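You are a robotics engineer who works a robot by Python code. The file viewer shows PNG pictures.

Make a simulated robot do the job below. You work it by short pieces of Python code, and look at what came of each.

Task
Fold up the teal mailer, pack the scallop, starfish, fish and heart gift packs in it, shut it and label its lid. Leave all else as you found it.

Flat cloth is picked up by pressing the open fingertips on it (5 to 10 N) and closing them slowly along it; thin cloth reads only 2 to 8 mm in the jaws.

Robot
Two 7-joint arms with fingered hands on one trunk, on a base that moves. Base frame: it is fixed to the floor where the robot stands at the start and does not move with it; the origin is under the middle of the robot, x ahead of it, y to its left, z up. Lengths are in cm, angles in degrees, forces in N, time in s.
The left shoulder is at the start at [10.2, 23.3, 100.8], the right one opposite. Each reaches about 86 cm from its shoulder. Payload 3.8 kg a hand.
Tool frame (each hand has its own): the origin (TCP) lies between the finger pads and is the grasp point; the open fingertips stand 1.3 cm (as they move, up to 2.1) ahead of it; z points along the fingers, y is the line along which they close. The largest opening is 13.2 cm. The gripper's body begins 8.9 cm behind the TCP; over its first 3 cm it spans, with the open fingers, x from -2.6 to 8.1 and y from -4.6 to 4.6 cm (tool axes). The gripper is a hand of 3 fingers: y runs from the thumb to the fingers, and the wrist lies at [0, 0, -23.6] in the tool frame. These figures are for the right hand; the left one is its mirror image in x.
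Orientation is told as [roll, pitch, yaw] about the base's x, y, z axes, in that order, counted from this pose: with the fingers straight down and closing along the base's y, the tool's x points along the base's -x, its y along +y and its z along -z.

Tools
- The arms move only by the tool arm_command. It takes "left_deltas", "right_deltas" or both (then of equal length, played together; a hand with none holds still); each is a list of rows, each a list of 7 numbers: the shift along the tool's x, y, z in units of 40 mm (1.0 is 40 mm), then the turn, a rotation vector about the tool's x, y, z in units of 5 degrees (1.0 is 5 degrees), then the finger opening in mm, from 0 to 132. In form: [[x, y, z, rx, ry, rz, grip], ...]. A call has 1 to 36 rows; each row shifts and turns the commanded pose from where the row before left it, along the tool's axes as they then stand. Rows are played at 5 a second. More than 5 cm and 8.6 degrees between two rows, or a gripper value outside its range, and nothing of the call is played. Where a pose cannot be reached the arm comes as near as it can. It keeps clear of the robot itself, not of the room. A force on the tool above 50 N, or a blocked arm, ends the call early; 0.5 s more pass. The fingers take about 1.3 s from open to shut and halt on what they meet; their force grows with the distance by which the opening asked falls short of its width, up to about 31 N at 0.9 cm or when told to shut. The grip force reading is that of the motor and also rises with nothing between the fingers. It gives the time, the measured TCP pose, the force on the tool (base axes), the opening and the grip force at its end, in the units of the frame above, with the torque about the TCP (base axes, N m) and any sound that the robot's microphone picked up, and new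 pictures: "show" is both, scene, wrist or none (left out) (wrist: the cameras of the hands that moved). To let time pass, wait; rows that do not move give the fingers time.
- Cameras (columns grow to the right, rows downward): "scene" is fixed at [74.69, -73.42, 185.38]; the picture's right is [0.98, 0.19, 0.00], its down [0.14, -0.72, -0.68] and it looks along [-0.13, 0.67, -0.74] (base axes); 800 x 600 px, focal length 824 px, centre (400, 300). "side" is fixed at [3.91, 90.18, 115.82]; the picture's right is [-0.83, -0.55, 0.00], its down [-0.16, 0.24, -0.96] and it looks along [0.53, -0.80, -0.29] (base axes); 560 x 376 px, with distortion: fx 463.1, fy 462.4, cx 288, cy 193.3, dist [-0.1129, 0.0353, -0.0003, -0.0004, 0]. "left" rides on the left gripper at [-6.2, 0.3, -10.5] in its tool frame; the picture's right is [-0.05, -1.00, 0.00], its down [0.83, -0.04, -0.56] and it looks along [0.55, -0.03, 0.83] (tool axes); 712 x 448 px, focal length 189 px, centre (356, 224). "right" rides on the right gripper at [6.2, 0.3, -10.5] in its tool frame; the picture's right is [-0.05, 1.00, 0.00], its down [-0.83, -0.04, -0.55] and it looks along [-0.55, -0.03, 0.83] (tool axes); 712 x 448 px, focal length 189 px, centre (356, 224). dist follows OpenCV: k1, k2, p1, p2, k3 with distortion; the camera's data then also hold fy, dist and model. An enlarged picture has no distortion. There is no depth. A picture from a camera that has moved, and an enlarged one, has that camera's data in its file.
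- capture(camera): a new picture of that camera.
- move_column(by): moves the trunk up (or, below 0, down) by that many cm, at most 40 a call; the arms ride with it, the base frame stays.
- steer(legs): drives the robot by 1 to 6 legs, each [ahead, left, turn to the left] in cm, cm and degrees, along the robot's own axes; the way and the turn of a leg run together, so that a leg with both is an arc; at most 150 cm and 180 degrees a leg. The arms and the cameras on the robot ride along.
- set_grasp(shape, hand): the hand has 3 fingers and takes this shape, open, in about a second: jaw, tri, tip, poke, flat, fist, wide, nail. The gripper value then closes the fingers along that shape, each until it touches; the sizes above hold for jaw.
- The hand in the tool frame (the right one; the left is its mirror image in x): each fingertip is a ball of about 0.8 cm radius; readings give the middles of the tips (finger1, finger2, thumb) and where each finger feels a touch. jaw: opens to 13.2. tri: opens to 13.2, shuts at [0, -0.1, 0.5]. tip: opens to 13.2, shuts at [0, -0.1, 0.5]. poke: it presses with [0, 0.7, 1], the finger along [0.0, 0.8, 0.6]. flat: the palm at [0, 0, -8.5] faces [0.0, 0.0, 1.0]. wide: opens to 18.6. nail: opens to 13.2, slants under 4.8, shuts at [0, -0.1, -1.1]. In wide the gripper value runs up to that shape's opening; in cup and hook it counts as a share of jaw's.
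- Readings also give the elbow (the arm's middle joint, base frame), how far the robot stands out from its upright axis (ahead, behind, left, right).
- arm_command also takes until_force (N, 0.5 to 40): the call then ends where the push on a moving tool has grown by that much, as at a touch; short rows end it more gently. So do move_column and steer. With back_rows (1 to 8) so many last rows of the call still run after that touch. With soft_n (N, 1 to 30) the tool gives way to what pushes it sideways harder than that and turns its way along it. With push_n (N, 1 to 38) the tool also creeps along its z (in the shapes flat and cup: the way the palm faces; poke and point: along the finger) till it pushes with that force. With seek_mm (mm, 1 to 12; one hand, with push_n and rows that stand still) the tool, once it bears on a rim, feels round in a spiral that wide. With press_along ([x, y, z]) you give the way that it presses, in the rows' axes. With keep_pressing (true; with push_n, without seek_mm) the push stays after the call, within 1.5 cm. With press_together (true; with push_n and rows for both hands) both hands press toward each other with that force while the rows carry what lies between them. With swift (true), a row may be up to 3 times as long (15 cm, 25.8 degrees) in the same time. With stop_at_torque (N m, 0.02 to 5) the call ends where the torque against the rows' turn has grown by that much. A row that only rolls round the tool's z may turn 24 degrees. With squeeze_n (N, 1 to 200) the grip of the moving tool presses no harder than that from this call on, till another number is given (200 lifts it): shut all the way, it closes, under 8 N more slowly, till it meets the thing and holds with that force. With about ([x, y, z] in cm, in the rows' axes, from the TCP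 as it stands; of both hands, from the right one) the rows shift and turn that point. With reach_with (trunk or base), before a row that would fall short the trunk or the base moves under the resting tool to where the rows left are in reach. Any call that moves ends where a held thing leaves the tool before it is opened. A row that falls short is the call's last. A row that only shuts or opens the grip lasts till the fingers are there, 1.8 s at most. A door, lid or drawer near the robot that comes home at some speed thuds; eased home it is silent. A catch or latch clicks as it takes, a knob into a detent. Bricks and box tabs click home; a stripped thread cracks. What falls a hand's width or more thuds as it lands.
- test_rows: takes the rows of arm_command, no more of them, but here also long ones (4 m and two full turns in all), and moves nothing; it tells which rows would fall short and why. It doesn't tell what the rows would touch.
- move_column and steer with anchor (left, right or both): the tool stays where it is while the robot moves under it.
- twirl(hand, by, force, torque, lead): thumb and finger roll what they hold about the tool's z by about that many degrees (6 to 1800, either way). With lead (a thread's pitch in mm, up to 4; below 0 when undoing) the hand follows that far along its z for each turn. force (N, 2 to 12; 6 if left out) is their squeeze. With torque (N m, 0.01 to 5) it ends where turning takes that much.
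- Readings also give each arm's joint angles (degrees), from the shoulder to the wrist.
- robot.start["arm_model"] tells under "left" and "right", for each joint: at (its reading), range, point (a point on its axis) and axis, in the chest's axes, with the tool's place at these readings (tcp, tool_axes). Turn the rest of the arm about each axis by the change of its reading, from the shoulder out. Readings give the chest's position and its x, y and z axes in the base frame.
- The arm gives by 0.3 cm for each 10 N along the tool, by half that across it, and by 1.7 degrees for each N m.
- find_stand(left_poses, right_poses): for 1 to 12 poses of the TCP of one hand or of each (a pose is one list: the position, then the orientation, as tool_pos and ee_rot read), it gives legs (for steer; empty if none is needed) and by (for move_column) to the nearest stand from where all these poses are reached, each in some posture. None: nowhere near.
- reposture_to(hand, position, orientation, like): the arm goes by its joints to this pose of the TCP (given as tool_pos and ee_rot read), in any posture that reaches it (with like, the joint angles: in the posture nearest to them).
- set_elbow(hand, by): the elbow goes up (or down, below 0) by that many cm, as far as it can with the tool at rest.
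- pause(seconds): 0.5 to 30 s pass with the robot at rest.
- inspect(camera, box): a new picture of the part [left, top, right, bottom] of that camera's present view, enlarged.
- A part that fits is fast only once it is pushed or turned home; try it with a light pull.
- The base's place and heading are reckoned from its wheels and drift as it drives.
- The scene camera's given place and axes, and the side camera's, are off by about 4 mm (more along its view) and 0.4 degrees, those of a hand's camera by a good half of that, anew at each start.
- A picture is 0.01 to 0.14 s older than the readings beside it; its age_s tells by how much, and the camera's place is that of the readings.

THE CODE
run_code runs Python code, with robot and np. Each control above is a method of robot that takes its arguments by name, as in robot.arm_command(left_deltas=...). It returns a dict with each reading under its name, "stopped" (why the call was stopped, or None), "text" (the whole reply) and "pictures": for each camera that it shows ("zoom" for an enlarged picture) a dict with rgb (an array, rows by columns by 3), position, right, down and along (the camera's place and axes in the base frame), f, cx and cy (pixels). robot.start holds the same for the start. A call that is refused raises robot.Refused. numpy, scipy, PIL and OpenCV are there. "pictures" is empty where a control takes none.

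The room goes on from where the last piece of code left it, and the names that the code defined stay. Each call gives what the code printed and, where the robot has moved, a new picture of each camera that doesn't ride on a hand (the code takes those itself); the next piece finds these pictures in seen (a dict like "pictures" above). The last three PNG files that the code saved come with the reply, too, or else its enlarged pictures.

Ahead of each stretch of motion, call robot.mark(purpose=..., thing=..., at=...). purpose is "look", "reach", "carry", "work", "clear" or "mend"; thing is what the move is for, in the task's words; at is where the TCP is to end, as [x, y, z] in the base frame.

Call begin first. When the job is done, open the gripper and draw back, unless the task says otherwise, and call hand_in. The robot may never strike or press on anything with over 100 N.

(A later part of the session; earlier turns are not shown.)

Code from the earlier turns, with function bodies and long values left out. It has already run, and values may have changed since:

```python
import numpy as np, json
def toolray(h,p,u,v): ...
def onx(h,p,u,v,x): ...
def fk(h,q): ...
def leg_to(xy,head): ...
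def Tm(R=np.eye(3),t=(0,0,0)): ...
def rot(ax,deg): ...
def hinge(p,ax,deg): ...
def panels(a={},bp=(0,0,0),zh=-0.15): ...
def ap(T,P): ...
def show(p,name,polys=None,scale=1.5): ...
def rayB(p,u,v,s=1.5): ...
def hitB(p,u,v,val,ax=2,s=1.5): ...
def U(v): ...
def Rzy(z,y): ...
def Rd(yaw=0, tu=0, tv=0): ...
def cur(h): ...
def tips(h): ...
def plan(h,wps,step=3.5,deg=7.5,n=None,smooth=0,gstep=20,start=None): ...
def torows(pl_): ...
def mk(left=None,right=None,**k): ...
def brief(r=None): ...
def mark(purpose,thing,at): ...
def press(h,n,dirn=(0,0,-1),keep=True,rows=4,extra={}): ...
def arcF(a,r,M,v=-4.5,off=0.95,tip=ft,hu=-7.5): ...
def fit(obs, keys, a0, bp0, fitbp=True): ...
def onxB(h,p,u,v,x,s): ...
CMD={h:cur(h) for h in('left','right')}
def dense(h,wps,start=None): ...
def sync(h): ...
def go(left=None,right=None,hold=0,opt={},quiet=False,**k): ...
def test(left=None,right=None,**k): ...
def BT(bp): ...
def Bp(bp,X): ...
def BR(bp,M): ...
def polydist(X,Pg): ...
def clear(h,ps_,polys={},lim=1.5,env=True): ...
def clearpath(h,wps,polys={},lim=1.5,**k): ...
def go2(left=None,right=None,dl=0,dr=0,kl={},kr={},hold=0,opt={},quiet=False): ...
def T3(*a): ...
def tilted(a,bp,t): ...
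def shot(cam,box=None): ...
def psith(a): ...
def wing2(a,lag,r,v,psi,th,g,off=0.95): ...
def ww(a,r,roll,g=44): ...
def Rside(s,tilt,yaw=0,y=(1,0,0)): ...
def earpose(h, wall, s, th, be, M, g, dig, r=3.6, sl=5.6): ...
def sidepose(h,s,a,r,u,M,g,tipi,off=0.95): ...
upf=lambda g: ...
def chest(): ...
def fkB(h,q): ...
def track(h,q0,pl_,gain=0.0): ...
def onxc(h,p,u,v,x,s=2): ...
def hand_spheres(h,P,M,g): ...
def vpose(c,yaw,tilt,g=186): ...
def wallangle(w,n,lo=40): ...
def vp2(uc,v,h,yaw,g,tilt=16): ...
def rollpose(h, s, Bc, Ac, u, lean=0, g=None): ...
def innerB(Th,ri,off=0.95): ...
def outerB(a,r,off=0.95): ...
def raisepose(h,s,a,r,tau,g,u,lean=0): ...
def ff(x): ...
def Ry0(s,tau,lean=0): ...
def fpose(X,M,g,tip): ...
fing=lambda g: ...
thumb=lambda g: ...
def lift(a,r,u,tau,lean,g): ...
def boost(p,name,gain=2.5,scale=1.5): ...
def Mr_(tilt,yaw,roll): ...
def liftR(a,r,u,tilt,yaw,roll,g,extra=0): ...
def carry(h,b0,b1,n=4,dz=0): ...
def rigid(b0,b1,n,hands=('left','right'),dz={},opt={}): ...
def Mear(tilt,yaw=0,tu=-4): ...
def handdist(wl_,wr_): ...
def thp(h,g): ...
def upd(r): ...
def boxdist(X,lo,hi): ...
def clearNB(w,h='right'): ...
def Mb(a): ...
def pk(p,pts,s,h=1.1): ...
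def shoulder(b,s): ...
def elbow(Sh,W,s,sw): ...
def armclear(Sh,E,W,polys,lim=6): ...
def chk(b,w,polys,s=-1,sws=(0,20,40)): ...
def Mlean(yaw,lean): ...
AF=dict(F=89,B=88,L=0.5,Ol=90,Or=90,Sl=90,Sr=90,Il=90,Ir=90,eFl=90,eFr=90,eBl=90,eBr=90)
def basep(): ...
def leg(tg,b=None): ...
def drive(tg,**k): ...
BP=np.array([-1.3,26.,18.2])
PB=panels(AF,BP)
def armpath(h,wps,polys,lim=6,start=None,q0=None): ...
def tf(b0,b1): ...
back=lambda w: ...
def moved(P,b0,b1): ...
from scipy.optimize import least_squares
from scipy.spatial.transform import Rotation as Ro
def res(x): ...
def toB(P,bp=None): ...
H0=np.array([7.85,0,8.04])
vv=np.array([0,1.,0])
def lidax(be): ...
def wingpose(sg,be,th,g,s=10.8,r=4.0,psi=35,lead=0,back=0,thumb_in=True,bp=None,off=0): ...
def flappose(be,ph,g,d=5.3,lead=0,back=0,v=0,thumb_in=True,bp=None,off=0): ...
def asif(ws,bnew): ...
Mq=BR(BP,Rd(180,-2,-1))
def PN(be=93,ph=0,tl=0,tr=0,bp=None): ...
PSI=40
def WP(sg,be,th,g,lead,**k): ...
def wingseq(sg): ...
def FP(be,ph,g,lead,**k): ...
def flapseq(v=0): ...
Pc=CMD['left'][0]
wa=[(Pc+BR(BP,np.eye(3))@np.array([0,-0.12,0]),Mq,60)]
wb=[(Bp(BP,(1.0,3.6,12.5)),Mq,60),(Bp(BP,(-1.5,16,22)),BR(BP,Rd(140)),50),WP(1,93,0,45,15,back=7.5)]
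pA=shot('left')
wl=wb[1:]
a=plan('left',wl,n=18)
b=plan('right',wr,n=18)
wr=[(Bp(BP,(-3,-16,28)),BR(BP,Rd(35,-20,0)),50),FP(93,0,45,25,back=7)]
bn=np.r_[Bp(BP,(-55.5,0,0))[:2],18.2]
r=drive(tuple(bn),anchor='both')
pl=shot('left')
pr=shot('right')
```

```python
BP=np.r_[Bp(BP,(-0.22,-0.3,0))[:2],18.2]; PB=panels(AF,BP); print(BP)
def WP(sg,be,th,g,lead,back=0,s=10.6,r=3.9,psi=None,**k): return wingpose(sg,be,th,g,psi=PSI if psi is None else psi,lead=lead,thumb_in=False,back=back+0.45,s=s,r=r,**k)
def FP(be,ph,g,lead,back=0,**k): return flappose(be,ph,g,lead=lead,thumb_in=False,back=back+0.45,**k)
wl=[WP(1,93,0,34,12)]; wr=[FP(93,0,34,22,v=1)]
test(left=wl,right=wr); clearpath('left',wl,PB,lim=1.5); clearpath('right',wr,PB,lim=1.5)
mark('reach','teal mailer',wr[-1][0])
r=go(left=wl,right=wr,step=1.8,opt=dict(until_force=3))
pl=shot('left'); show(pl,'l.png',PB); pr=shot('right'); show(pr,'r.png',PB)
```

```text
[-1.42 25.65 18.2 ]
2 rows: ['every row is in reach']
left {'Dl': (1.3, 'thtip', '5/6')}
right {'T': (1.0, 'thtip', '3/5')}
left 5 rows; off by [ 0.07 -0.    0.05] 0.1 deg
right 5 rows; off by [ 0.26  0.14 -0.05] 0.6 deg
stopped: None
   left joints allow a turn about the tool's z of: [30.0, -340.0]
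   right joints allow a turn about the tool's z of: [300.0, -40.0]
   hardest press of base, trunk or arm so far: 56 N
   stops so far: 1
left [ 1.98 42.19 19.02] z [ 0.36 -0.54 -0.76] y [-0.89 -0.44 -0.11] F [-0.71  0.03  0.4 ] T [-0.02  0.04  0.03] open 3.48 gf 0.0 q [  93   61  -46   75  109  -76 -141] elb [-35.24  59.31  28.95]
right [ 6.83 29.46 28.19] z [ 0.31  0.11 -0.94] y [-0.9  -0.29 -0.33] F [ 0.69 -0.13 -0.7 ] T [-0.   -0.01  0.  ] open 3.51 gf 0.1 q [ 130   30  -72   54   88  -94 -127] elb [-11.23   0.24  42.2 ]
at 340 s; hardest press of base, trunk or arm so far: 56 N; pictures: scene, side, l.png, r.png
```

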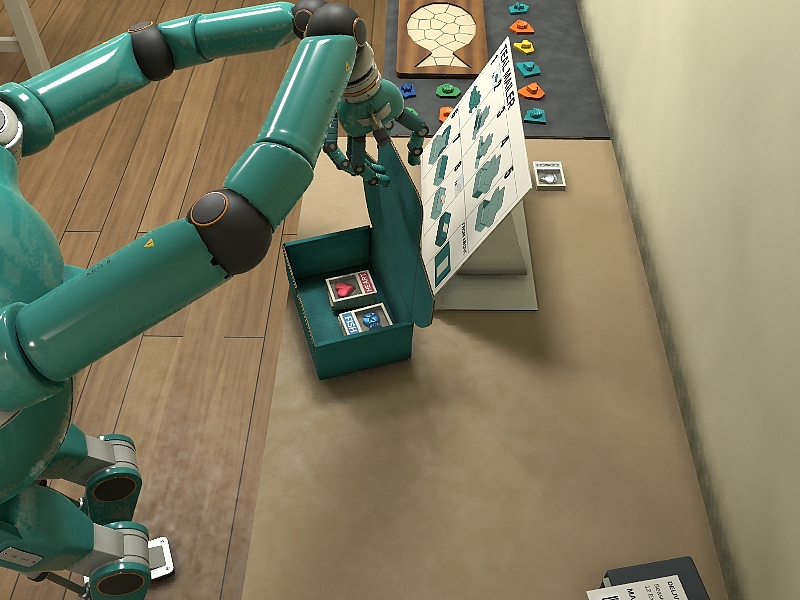

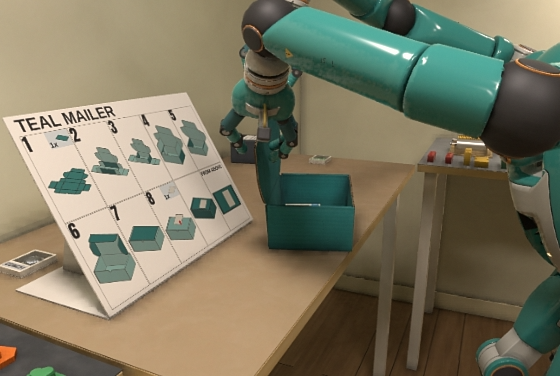

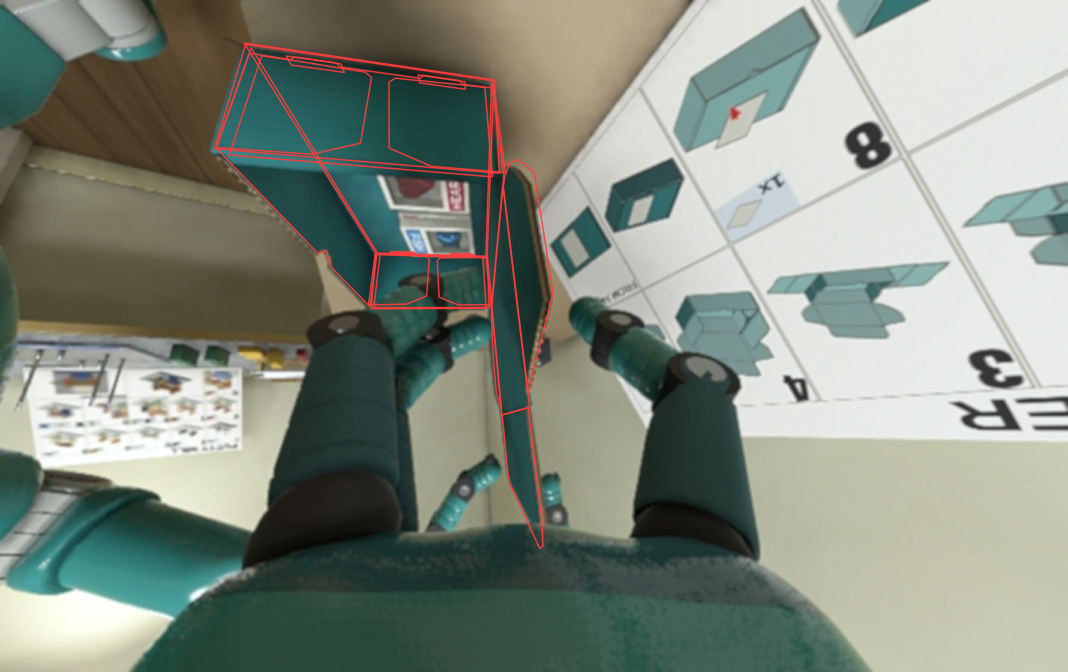

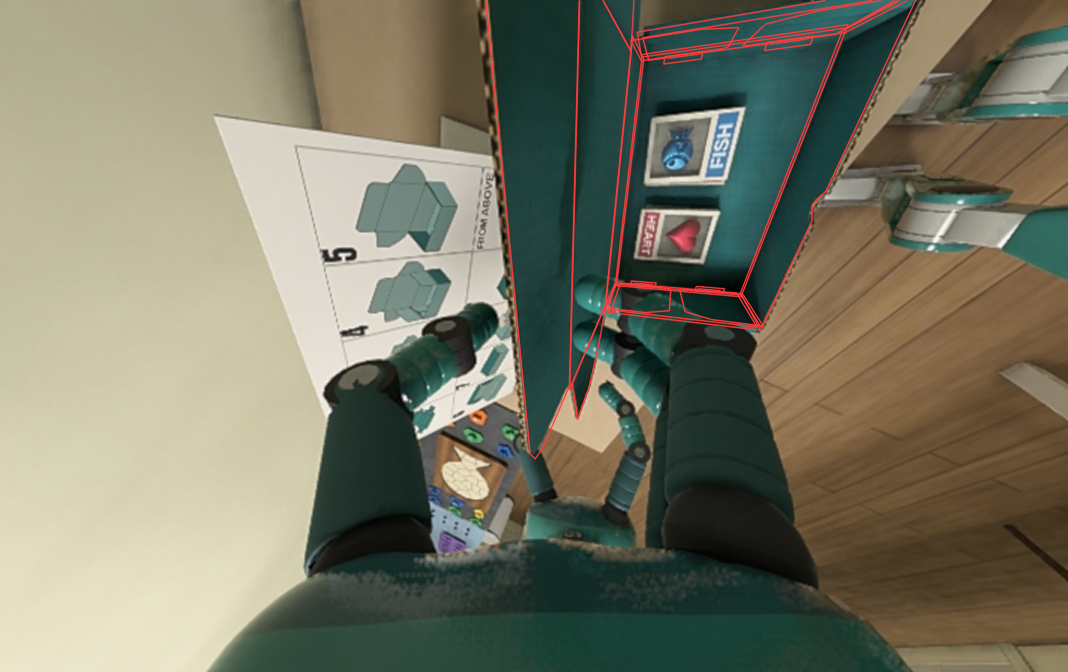

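```python
mark('work','teal mailer',FP(93,105,0,-22,v=1)[0])
r=go(left=[WP(1,93,0,0,12)],right=[FP(93,0,0,22,v=1)],hold=1,opt=dict(squeeze_n=25))
def fl(t): return FP(93,t,0,22-0.42*t,v=1)
wr=[fl(t) for t in (8,16,24,32,40,48)]
r=go(right=wr,step=0.8,deg=4,opt=dict(until_force=30))
pl=shot('left'); show(pl,'l.png',PN(93,48)); pr=shot('right'); show(pr,'r.png',PN(93,48))
```

```text
left 3 rows; off by [ 0.08 -0.01  0.07] 0.1 deg
right 3 rows; off by [ 0.22  0.15 -0.09] 0.4 deg
stopped: None
   left_mean force: [0.13, 0.22, -0.15]
   left_touch: [[-1.28, 0.24, 0.59], [1.03, 0.07, 0.48], [0.06, -0.2, 0.31]]
   right_mean force: [-0.27, -0.12, 0.18]
   right_touch: [[1.11, 0.26, 0.58], [-1.23, 0.32, 0.63], [0.06, -0.18, 0.16]]
   left joints allow a turn about the tool's z of: [30.0, -340.0]
   right joints allow a turn about the tool's z of: [300.0, -40.0]
   hardest press of base, trunk or arm so far: 56 N
   stops so far: 1
left [ 1.99 42.18 19.04] z [ 0.36 -0.54 -0.76] y [-0.89 -0.44 -0.11] F [ 0.5  -1.11  0.7 ] T [ 0.01 -0.    0.  ] open 0.0 gf 24.8 q [  93   61  -46   75  109  -76 -141] elb [-35.16  59.57  28.56]
right [ 6.8  29.48 28.15] z [ 0.31  0.11 -0.94] y [-0.9  -0.3  -0.33] F [-0.99  1.21  1.1 ] T [0.03 0.07 0.07] open 0.32 gf 25.1 q [ 130   30  -72   54   88  -94 -127] elb [-11.23   0.24  42.2 ]
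right 7 rows; off by [0.   0.08 0.4 ] 0.6 deg
stopped: None
   left_touch: [[-1.07, 0.25, 0.49], [1.16, 0.41, 0.56], [-0.07, 0.01, 0.25]]
   right_touch: [[1.29, 0.21, 0.52], [-1.13, 0.23, 0.6], [0.04, -0.16, 0.13]]
   right joints allow a turn about the tool's z of: [290.0, -80.0]
   hardest press of base, trunk or arm so far: 56 N
   stops so far: 1
left [ 1.7  42.06 18.85] z [ 0.36 -0.55 -0.76] y [-0.89 -0.43 -0.11] F [-0.43 -2.26  0.4 ] T [-0.02 -0.05 -0.12] open 0.0 gf 24.6 q [  92   60  -46   75  109  -76 -142] elb [-35.22  59.37  29.02]
right [ 2.58 28.09 26.98] z [ 0.7   0.24 -0.68] y [-0.64 -0.21 -0.73] F [-1.06  0.3   8.5 ] T [ 0.01  0.03 -0.04] open 0.3 gf 25.0 q [128  43 -79 100  63 -86 -92] elb [-9.49 -7.3  42.35]
at 345 s; hardest press of base, trunk or arm so far: 56 N; pictures: scene, side, l.png, r.png
```

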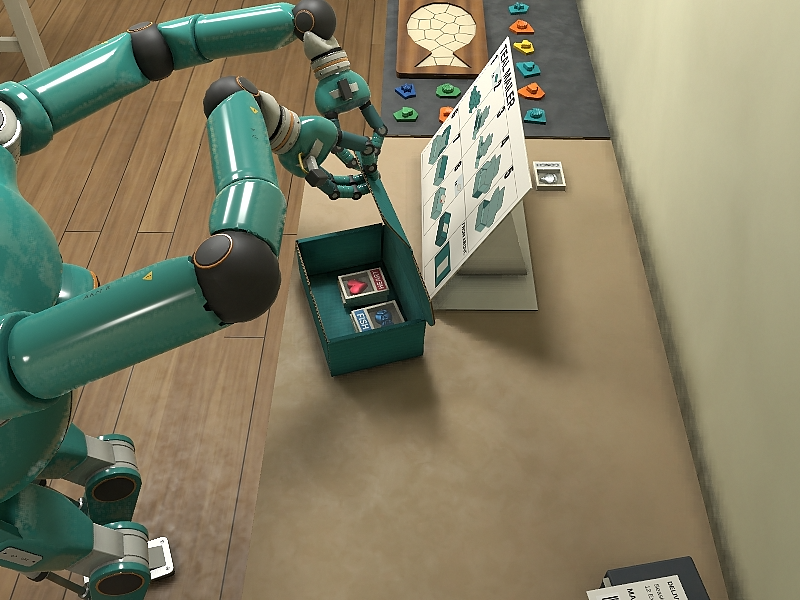

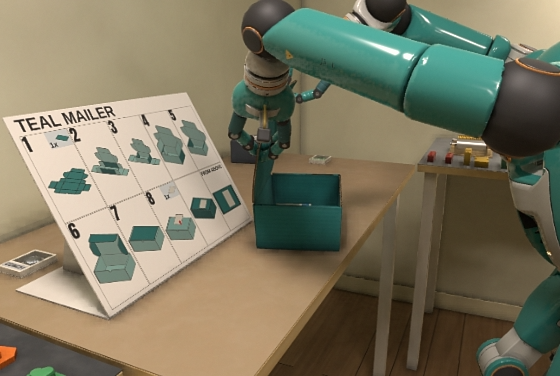

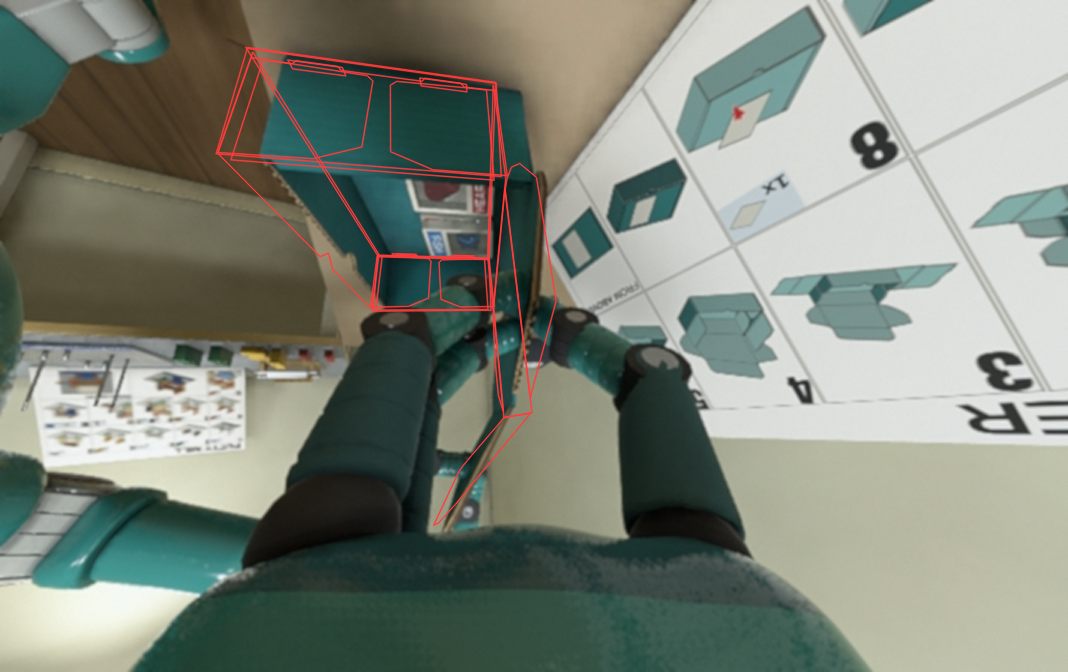

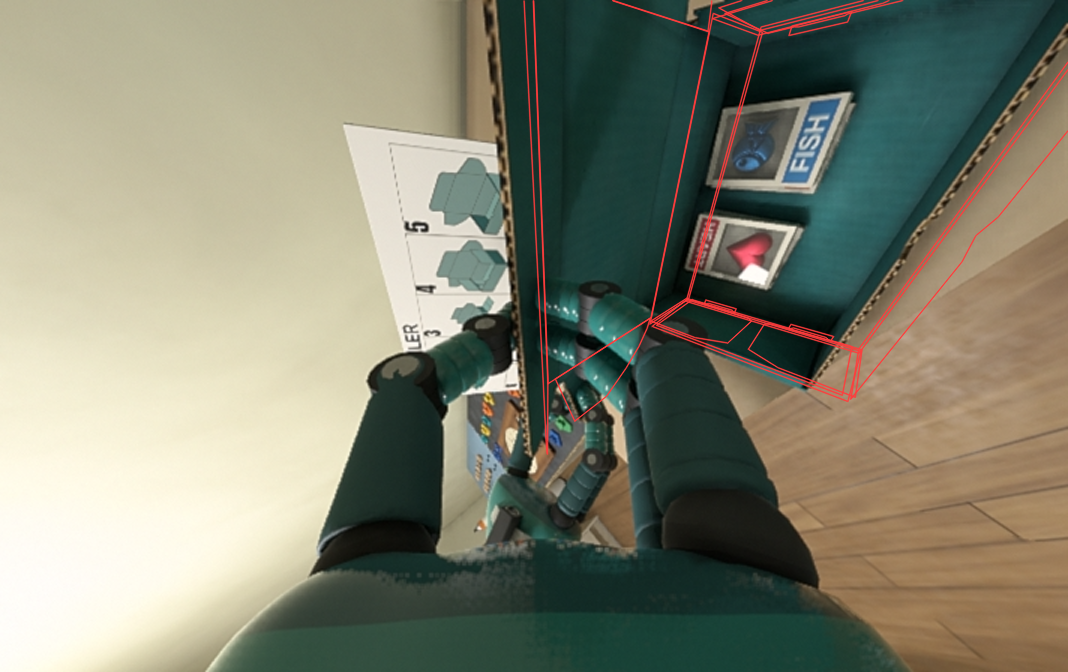

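```python
def projB(p,X,s=1.5):
    # table-frame point -> pixel (scaled)
    a=rayB(p,356*s,224*s,s)
    return None
print(type(pl),pl.keys())
z=shot('left',[150,10,400,200]); show(z,'zl.png',None,1.0)
z2=shot('left',[260,100,420,370]); show(z2,'zl2.png',None,1.0)
z3=shot('scene',[270,130,470,390]); show(z3,'zs.png',None,1.0)
print(rayB(pl,287,57))
```

```text
<class 'dict'> dict_keys(['position', 'right', 'down', 'along', 'f', 'cx', 'cy', 'age_s', 'rgb', 'T'])
(array([-3.77, 52.1 , 22.74]), array([-0.22, -0.59, -0.78]))
at 345 s; hardest press of base, trunk or arm so far: 56 N; pictures: zl.png, zl2.png, zs.png
```

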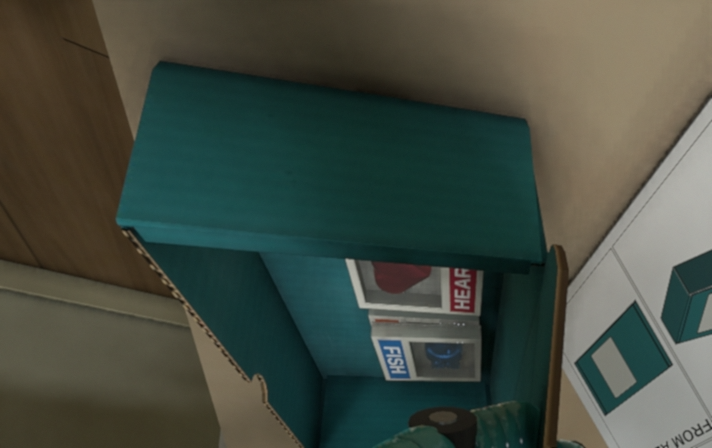

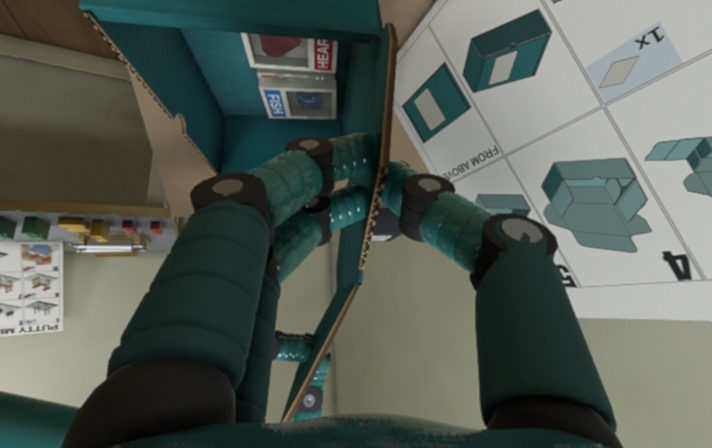

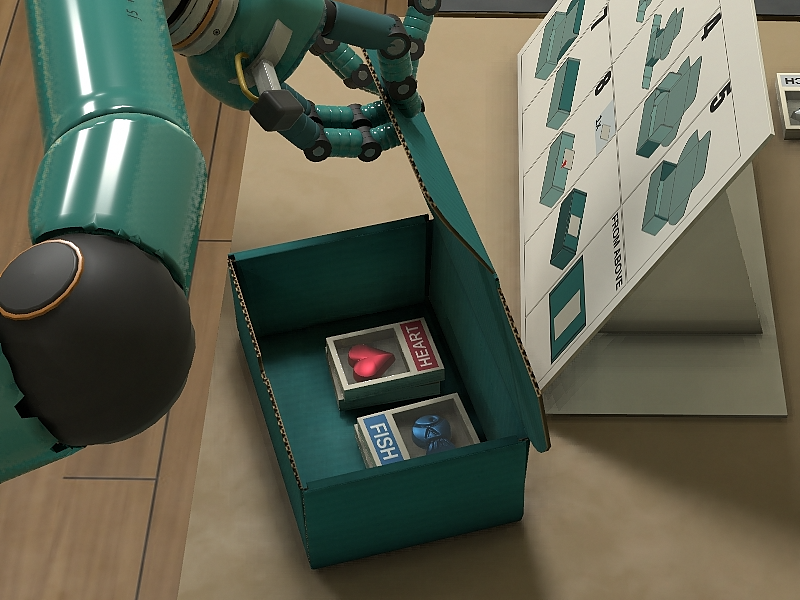

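```python
def LP(be,s,r,v):
    es,er=lidax(be); return H0+s*es+r*er+v*vv
def TP(be,ph,d,v): return LP(be,14.5+d*np.cos(np.radians(ph)),d*np.sin(np.radians(ph)),v)
def DP(be,th,sg,s,r): return LP(be,s,r*np.sin(np.radians(th)),sg*(10.5+r*np.cos(np.radians(th))))
def raydist(p,x,y,s,X):
    o,d=rayB(p,x,y,s); w=X-o; return w-d*(w@d)/(d@d)
def fitS(obs,x0,free,extra=None):
    keys=list(free)
    def res(x):
        a=dict(x0); a.update(zip(keys,x)); bp=np.array([a['u'],a['v'],a['yaw']]); out=[]
        for p_,px_,py_,s_,fn,fixed in obs:
            X=Bp(bp,np.array(fn(a) if callable(fn) else fn,float))
            if fixed: X=X+np.array([a['ou'],a['ov'],a['oh']])
            out+=list(raydist(p_,px_,py_,s_,X))
        out+=[(a['ou']-0.12)*1.0,(a['ov']-0.35)*1.0,a['oh']*1.0]
        if extra: out+=list(extra(a,bp))
        return np.array(out)
    s=least_squares(res,[x0[k] for k in keys]); a=dict(x0); a.update(zip(keys,s.x))
    n=len(obs); print({k:round(float(v),2) for k,v in a.items()}); print('res',np.linalg.norm(s.fun[:3*n].reshape(-1,3),axis=1).round(2),s.fun[3*n:].round(2))
    return a
def pinchpt(h):
    t=tips(h); return ((t[0]+t[1])/2+t[2])/2
obs=[(z,158,62,1,(-7.55,11.6,-0.15),0),(z,527,120,1,(7.55,11.6,-0.15),0),(z,117,220,1,(-7.55,11.6,8.2),0),(z,545,262,1,(7.55,11.6,8.2),0),
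(z2,361,287,1,lambda a:LP(a['be'],14.5,0,10.3),0),
(z3,497,280,1,lambda a:LP(a['be'],14.5,0,-10.3),1),(z3,303,490,1,(-7.55,-11.6,8.2),1),(z3,312,568,1,(-7.55,-11.6,-0.15),1),(z3,523,518,1,(7.55,-11.6,-0.15),1),(z3,528,440,1,(7.55,-11.6,8.2),1),(z3,229,256,1,(-7.55,11.6,8.2),1),(z3,430,216,1,(7.55,11.6,8.2),1)]
XR=pinchpt('right'); XL=pinchpt('left')
def ex(a,bp):
    return list(Bp(bp,TP(a['be'],a['ph'],a['d'],a['vr']))-XR)+list(Bp(bp,DP(a['be'],a['tl'],1,a['s'],a['r']))-XL)
A0=dict(u=0.7,v=26.3,yaw=18.2,be=78,ph=25,d=5.3,vr=1,tl=0,s=10.6,r=3.9,ou=0.12,ov=0.35,oh=0)
a=fitS(obs,A0,['u','v','yaw','be','ph','d','vr','tl','s','r','ou','ov','oh'],ex)
BP1=np.array([a['u'],a['v'],a['yaw']])
show(pl,'l.png',PN(a['be'],a['ph'],a['tl'],0,BP1)); show(pr,'r.png',PN(a['be'],a['ph'],a['tl'],0,BP1))
```

```text
{'u': 0.45, 'v': 25.99, 'yaw': 17.1, 'be': 81.48, 'ph': 23.93, 'd': 5.21, 'vr': 1.41, 'tl': 4.83, 's': 10.68, 'r': 4.2, 'ou': 0.45, 'ov': 0.34, 'oh': -0.06}
res [0.05 0.27 0.19 0.14 0.12 0.16 0.11 0.12 0.06 0.14 0.06 0.19] [ 0.33 -0.01 -0.06 -0.   -0.   -0.   -0.    0.   -0.  ]
at 345 s; hardest press of base, trunk or arm so far: 56 N; pictures: l.png, r.png
```

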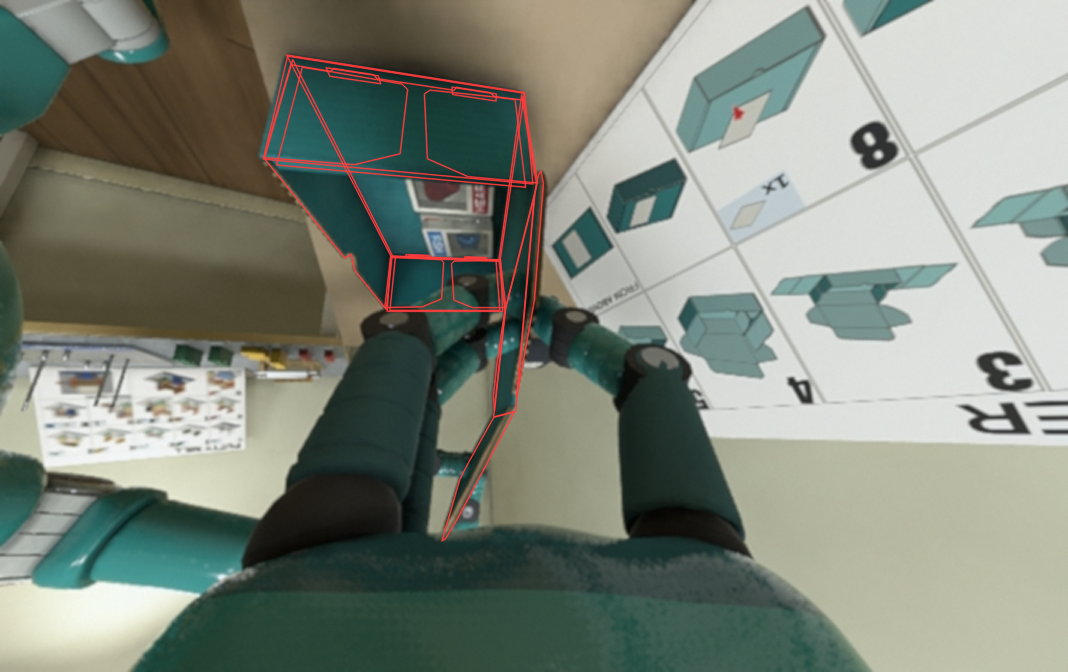

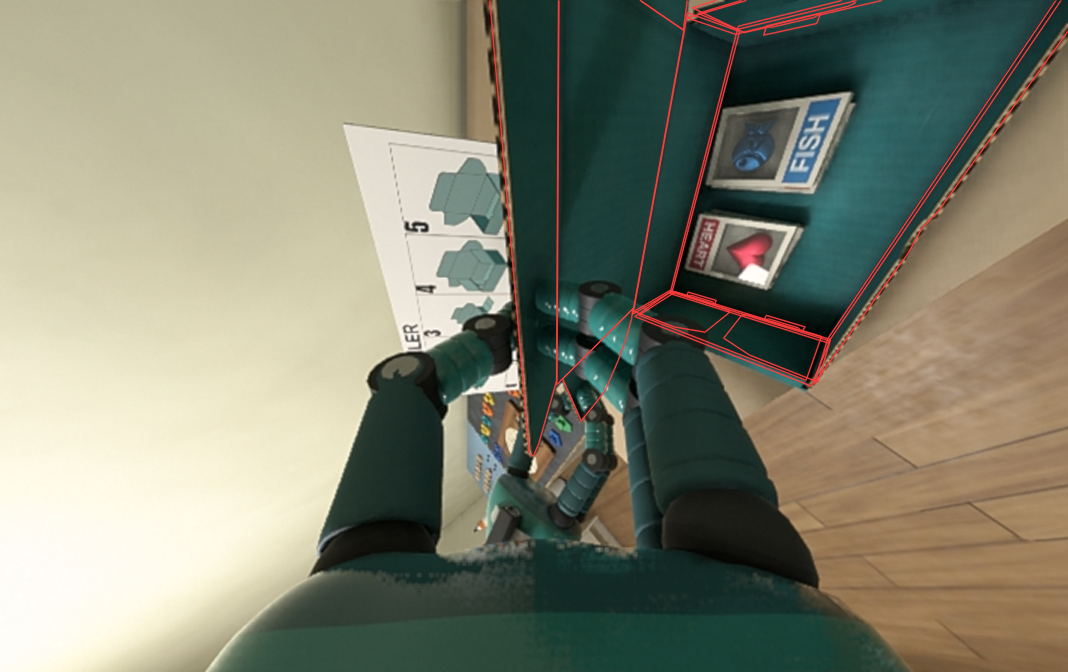

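```python
BP=BP1.copy(); be=81.5
def fl(t): return FP(be,t,0,14.5-(t-24)*0.43,v=1.4,d=5.2)
print(cur('right')[0],fl(24)[0],CMD['right'][0])
wr=[fl(t) for t in (34,42,50,58,66)]
test(right=wr+[fl(85),fl(105)])
r=go(right=wr,step=0.9,deg=4,opt=dict(until_force=25))
pl=shot('left'); show(pl,'l.png',PN(be,66,5,0)); pr=shot('right'); show(pr,'r.png',PN(be,66,5,0))
```

```text
[ 2.58 28.09 26.98] [ 2.51 28.09 27.07] [ 2.58 28.01 26.58]
4 rows: ['every row is in reach']
right 7 rows; off by [0.12 0.16 0.06] 0.8 deg
stopped: None
   left_touch: [[-1.08, 0.09, 0.5], [1.15, 0.47, 0.47], [-0.05, -0.07, 0.26]]
   right_touch: [[1.2, 0.21, 0.38], [-1.11, 0.27, 0.43], [-0.02, -0.12, 0.17]]
   right joints allow a turn about the tool's z of: [330.0, -140.0]
   hardest press of base, trunk or arm so far: 56 N
   stops so far: 1
left [ 1.86 42.1  18.92] z [ 0.36 -0.55 -0.76] y [-0.89 -0.43 -0.11] F [0.86 0.75 0.1 ] T [-0.05 -0.03 -0.03] open 0.0 gf 25.1 q [  92   60  -46   75  109  -76 -142] elb [-34.96  59.55  29.02]
right [ 0.42 27.57 23.98] z [ 0.91  0.28 -0.32] y [-0.31 -0.09 -0.95] F [-0.32  0.47  4.3 ] T [-0.   -0.01  0.02] open 0.3 gf 25.3 q [126  39 -91 118  33 -96 -68] elb [-9.   -5.32 40.46]
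at 347 s; hardest press of base, trunk or arm so far: 56 N; pictures: scene, side, l.png, r.png
```

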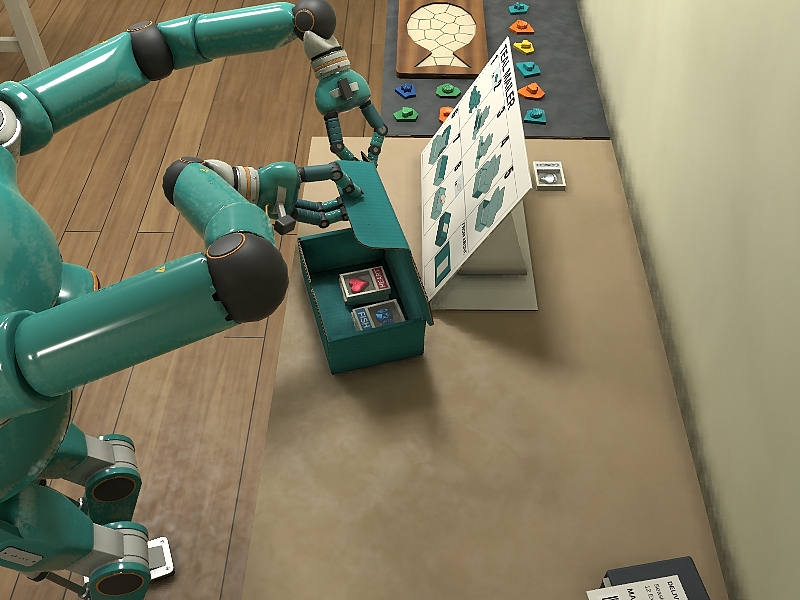

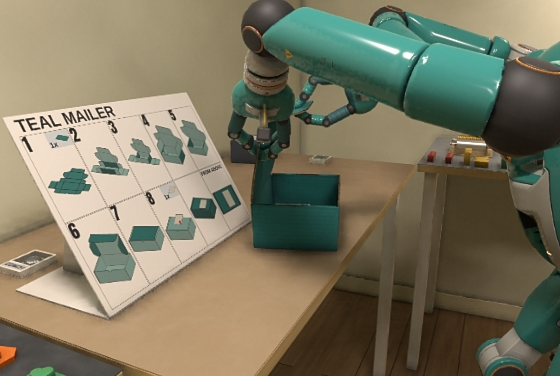

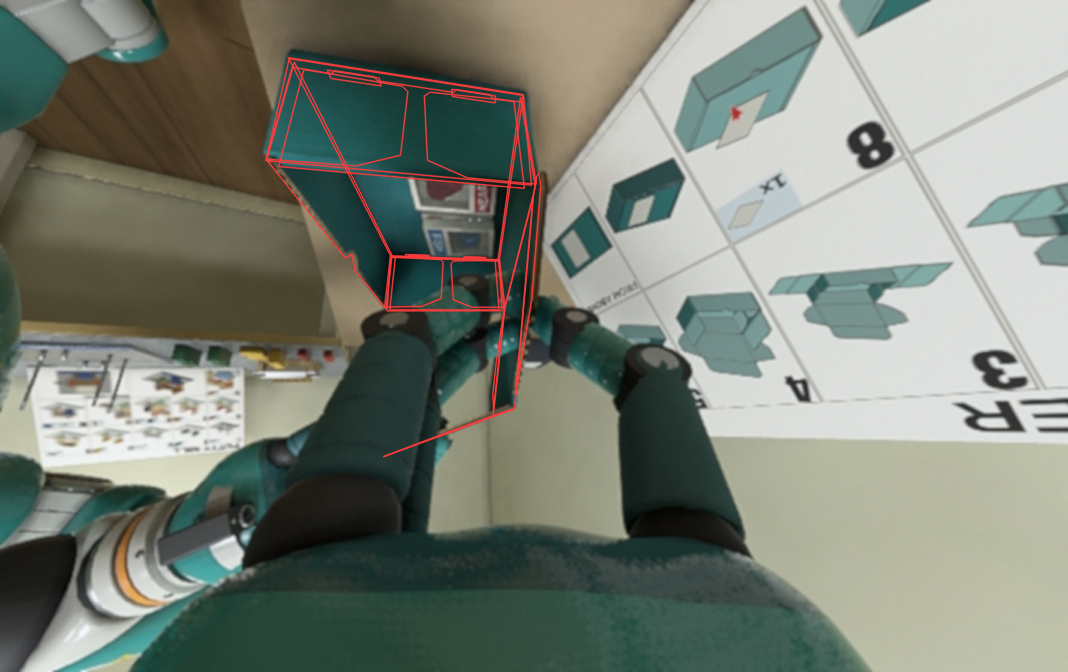

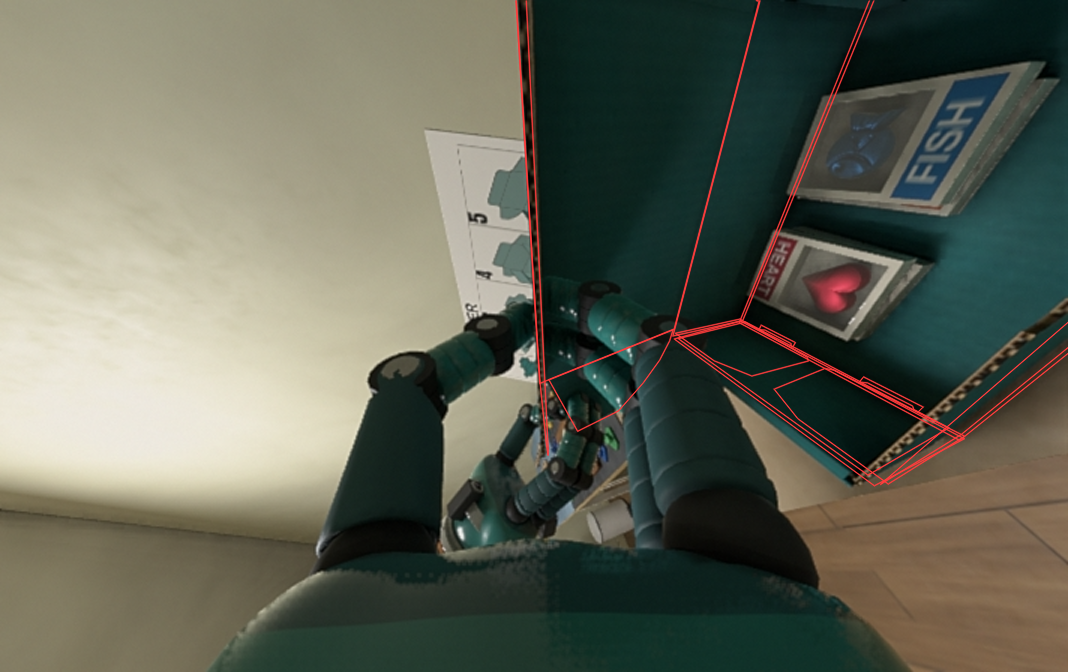

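```python
wr=[fl(t) for t in (76,86,96,106)]
clearpath('right',wr,{k:v for k,v in PN(be,106).items() if k!='T'},lim=3)
r=go(right=wr,step=1.0,deg=5,opt=dict(until_force=20))
pl=shot('left'); show(pl,'l.png',PN(be,106,5,0)); pr=shot('right'); show(pr,'r.png',PN(be,106,5,0))
```

```text
right {}
right 5 rows; off by [0.17 0.2  0.28] 0.8 deg
stopped: None
   left_touch: [[-1.03, 0.16, 0.52], [1.17, 0.26, 0.49], [0.01, -0.16, 0.34]]
   right_touch: [[1.12, 0.32, 0.32], [-1.2, 0.3, 0.24], [-0.09, -0.1, 0.4]]
   right joints allow a turn about the tool's z of: [310.0, -160.0]
   hardest press of base, trunk or arm so far: 56 N
   stops so far: 1
left [ 1.86 42.09 18.92] z [ 0.36 -0.55 -0.76] y [-0.89 -0.43 -0.11] F [-0.17 -0.37  0.1 ] T [-0.01  0.01 -0.07] open 0.0 gf 24.8 q [  93   61  -46   75  109  -76 -141] elb [-34.98  59.12  28.91]
right [ 0.7  27.69 20.48] z [0.95 0.3  0.07] y [ 0.07  0.03 -1.  ] F [ 0.36 -0.27  4.  ] T [ 0.03 -0.08 -0.04] open 0.16 gf 25.5 q [ 122   30 -108  115    5 -109  -55] elb [-9.28 -0.55 35.48]
at 349 s; hardest press of base, trunk or arm so far: 56 N; pictures: scene, side, l.png, r.png
```

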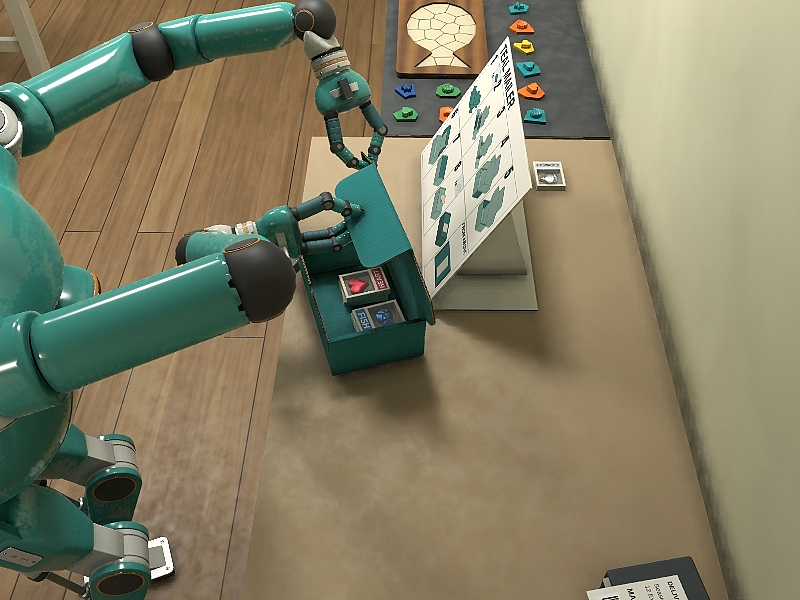

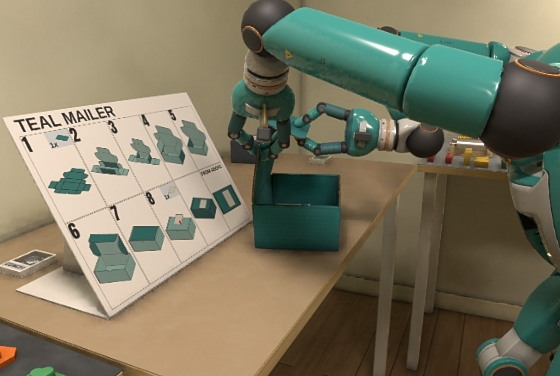

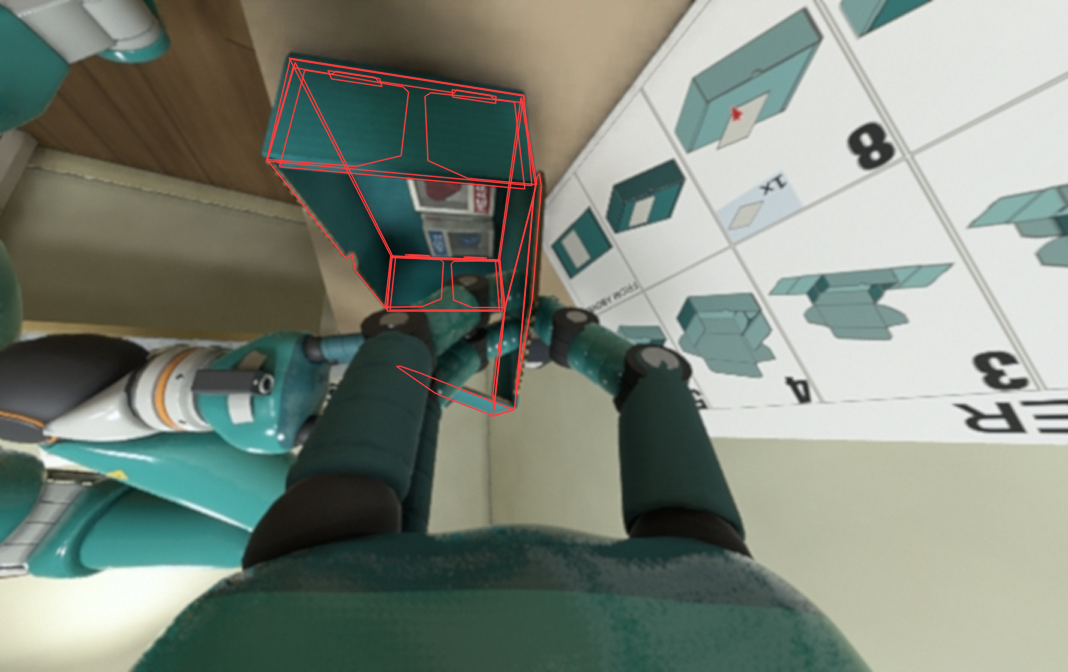

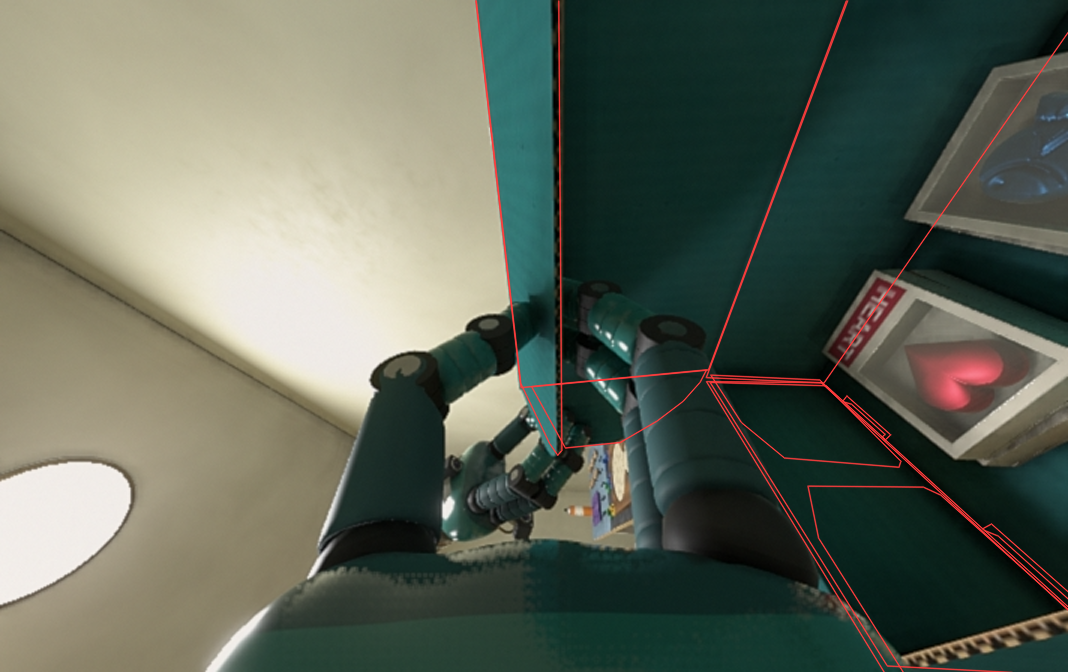

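```python
pre=WP(-1,be,0,45,12,back=6.5)
mid=(Bp(BP,(-3.5,-15,27)),Ro.from_matrix(np.array([FP(be,55,45,5)[1],pre[1]])).mean().as_matrix(),45)
wr=[FP(be,90,26,-12,v=1.4,d=5.2),FP(be,68,44,-2,v=1.2,d=5.2,back=0.8),FP(be,56,45,5,v=-1,d=5.2,back=6.0),mid,pre]
test(right=wr); armpath('right',wr,PN(be,55))
clearpath('right',wr[3:],PN(be,55),lim=3,start=wr[2][:2])
mark('clear','teal mailer',wr[2][0])
r=go(right=wr[:3],step=1.6,deg=6,quiet=True)
mark('reach','teal mailer',WP(-1,be,0,45,12)[0])
r=go(right=wr[3:],step=3)
pl=shot('left'); show(pl,'l.png',PN(be,53,5,0)); pr=shot('right'); show(pr,'r.png',PN(be,53,5,0))
```

```text
9 rows: ['every row is in reach']
right arm {} | last q [ 110.   82.  -76.   91.  126.  -55. -150.] elbow [-13. -29.  38.] min elbow h 38 qmin [ 110.   35. -100.   91.   19. -103. -150.] qmax [130.  89. -76. 135. 126. -49. -61.]
right {'T': (2.3, 'thtip', '5/16')}
right 9 rows; off by [0.18 0.17 0.05] 0.0 deg
stopped: None
   left_touch: [[-1.22, 0.18, 0.55], [1.18, 0.18, 0.51], [0.06, -0.07, 0.38]]
   right joints allow a turn about the tool's z of: [340.0, -20.0]
   hardest press of base, trunk or arm so far: 56 N
   stops so far: 1
left [ 1.84 42.22 18.93] z [ 0.36 -0.54 -0.76] y [-0.89 -0.44 -0.11] F [0.33 0.14 0.3 ] T [-0.01  0.06 -0.04] open 0.0 gf 24.6 q [  93   61  -46   75  109  -76 -141] elb [-35.08  59.25  28.58]
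right [10.05  9.43 23.51] z [ 0.12  0.69 -0.71] y [-0.94 -0.15 -0.3 ] F [ 1.01 -1.11 -0.5 ] T [-0.02 -0.01  0.02] open 4.58 gf 0.0 q [ 108   82  -74   91  125  -56 -149] elb [-12.87 -29.22  37.02]
at 353 s; hardest press of base, trunk or arm so far: 56 N; pictures: scene, side, l.png, r.png
```

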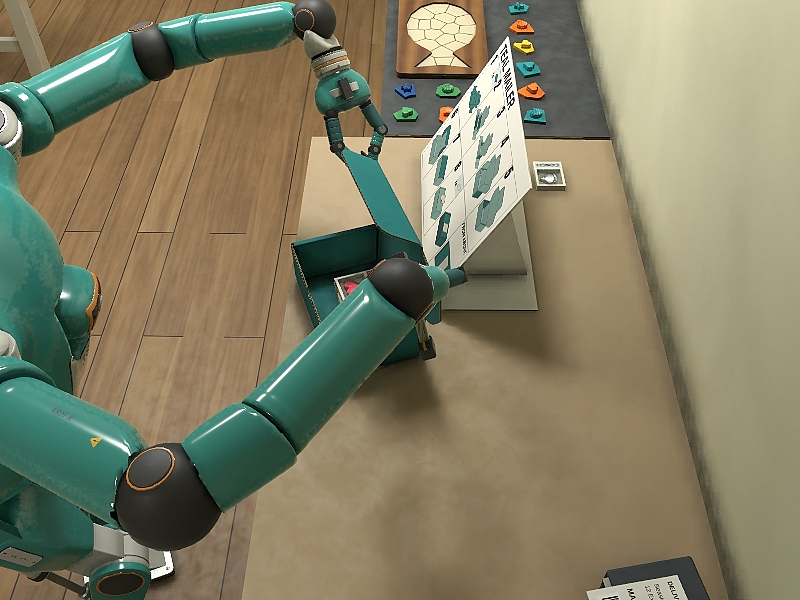

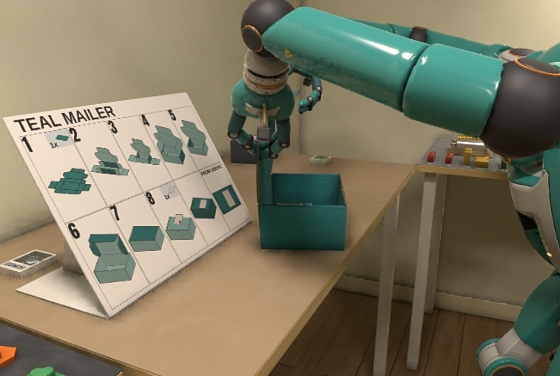

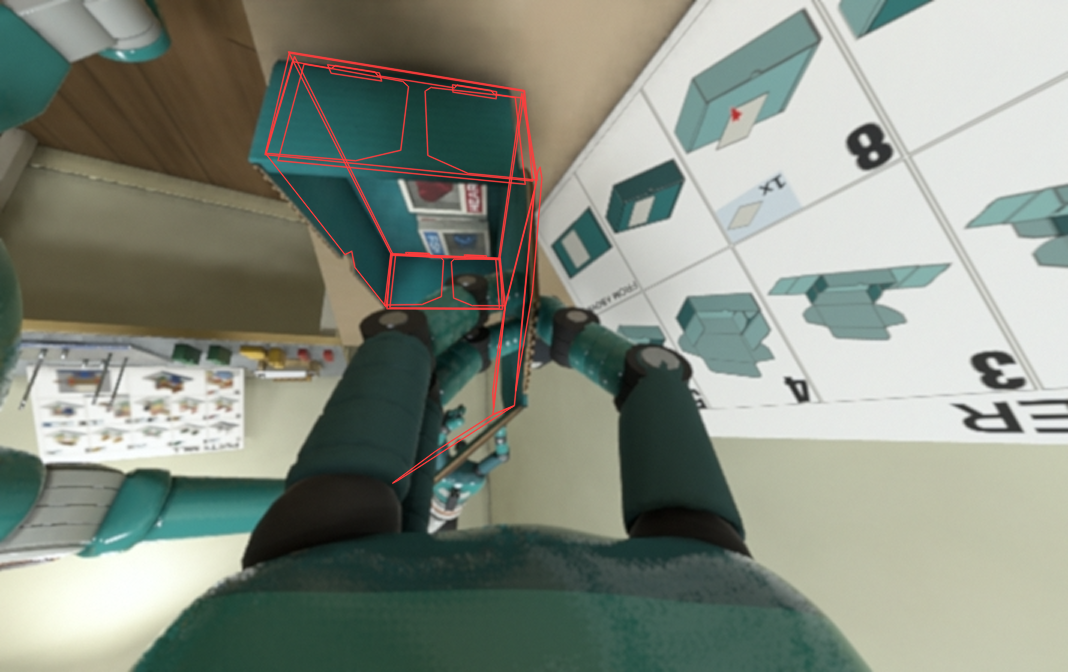

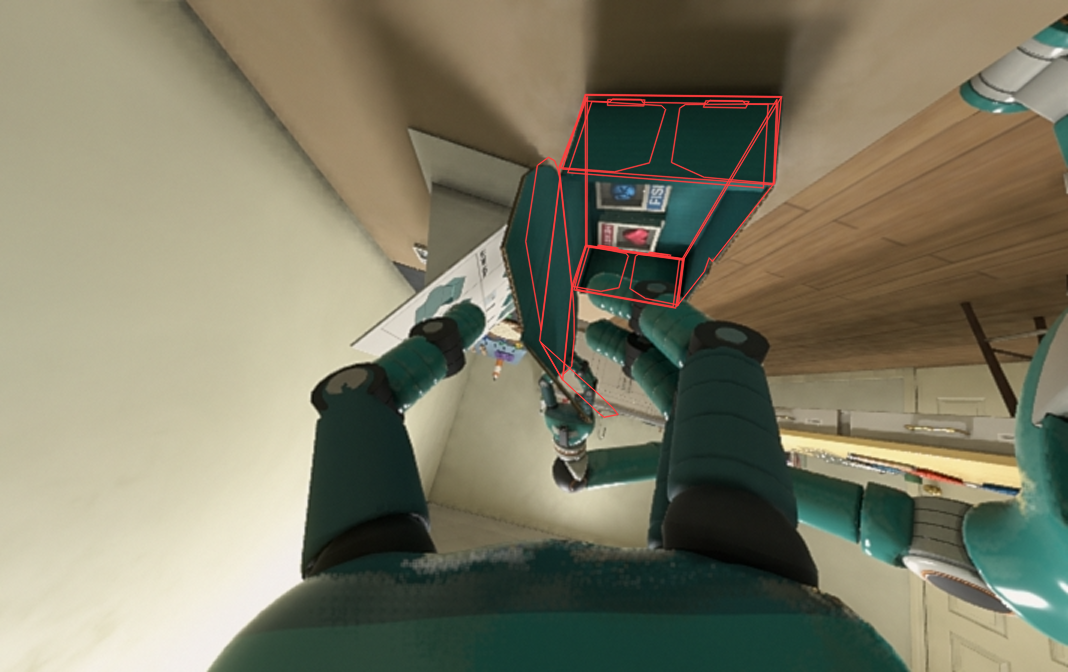

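```python
z=shot('left',[140,10,420,330]); boost(z,'zl.png',1.6,1.5)
z2=shot('right',[300,40,560,300]); boost(z2,'zr.png',2.0,1.5)
```

```text
at 353 s; hardest press of base, trunk or arm so far: 56 N; pictures: zl.png, zr.png
```

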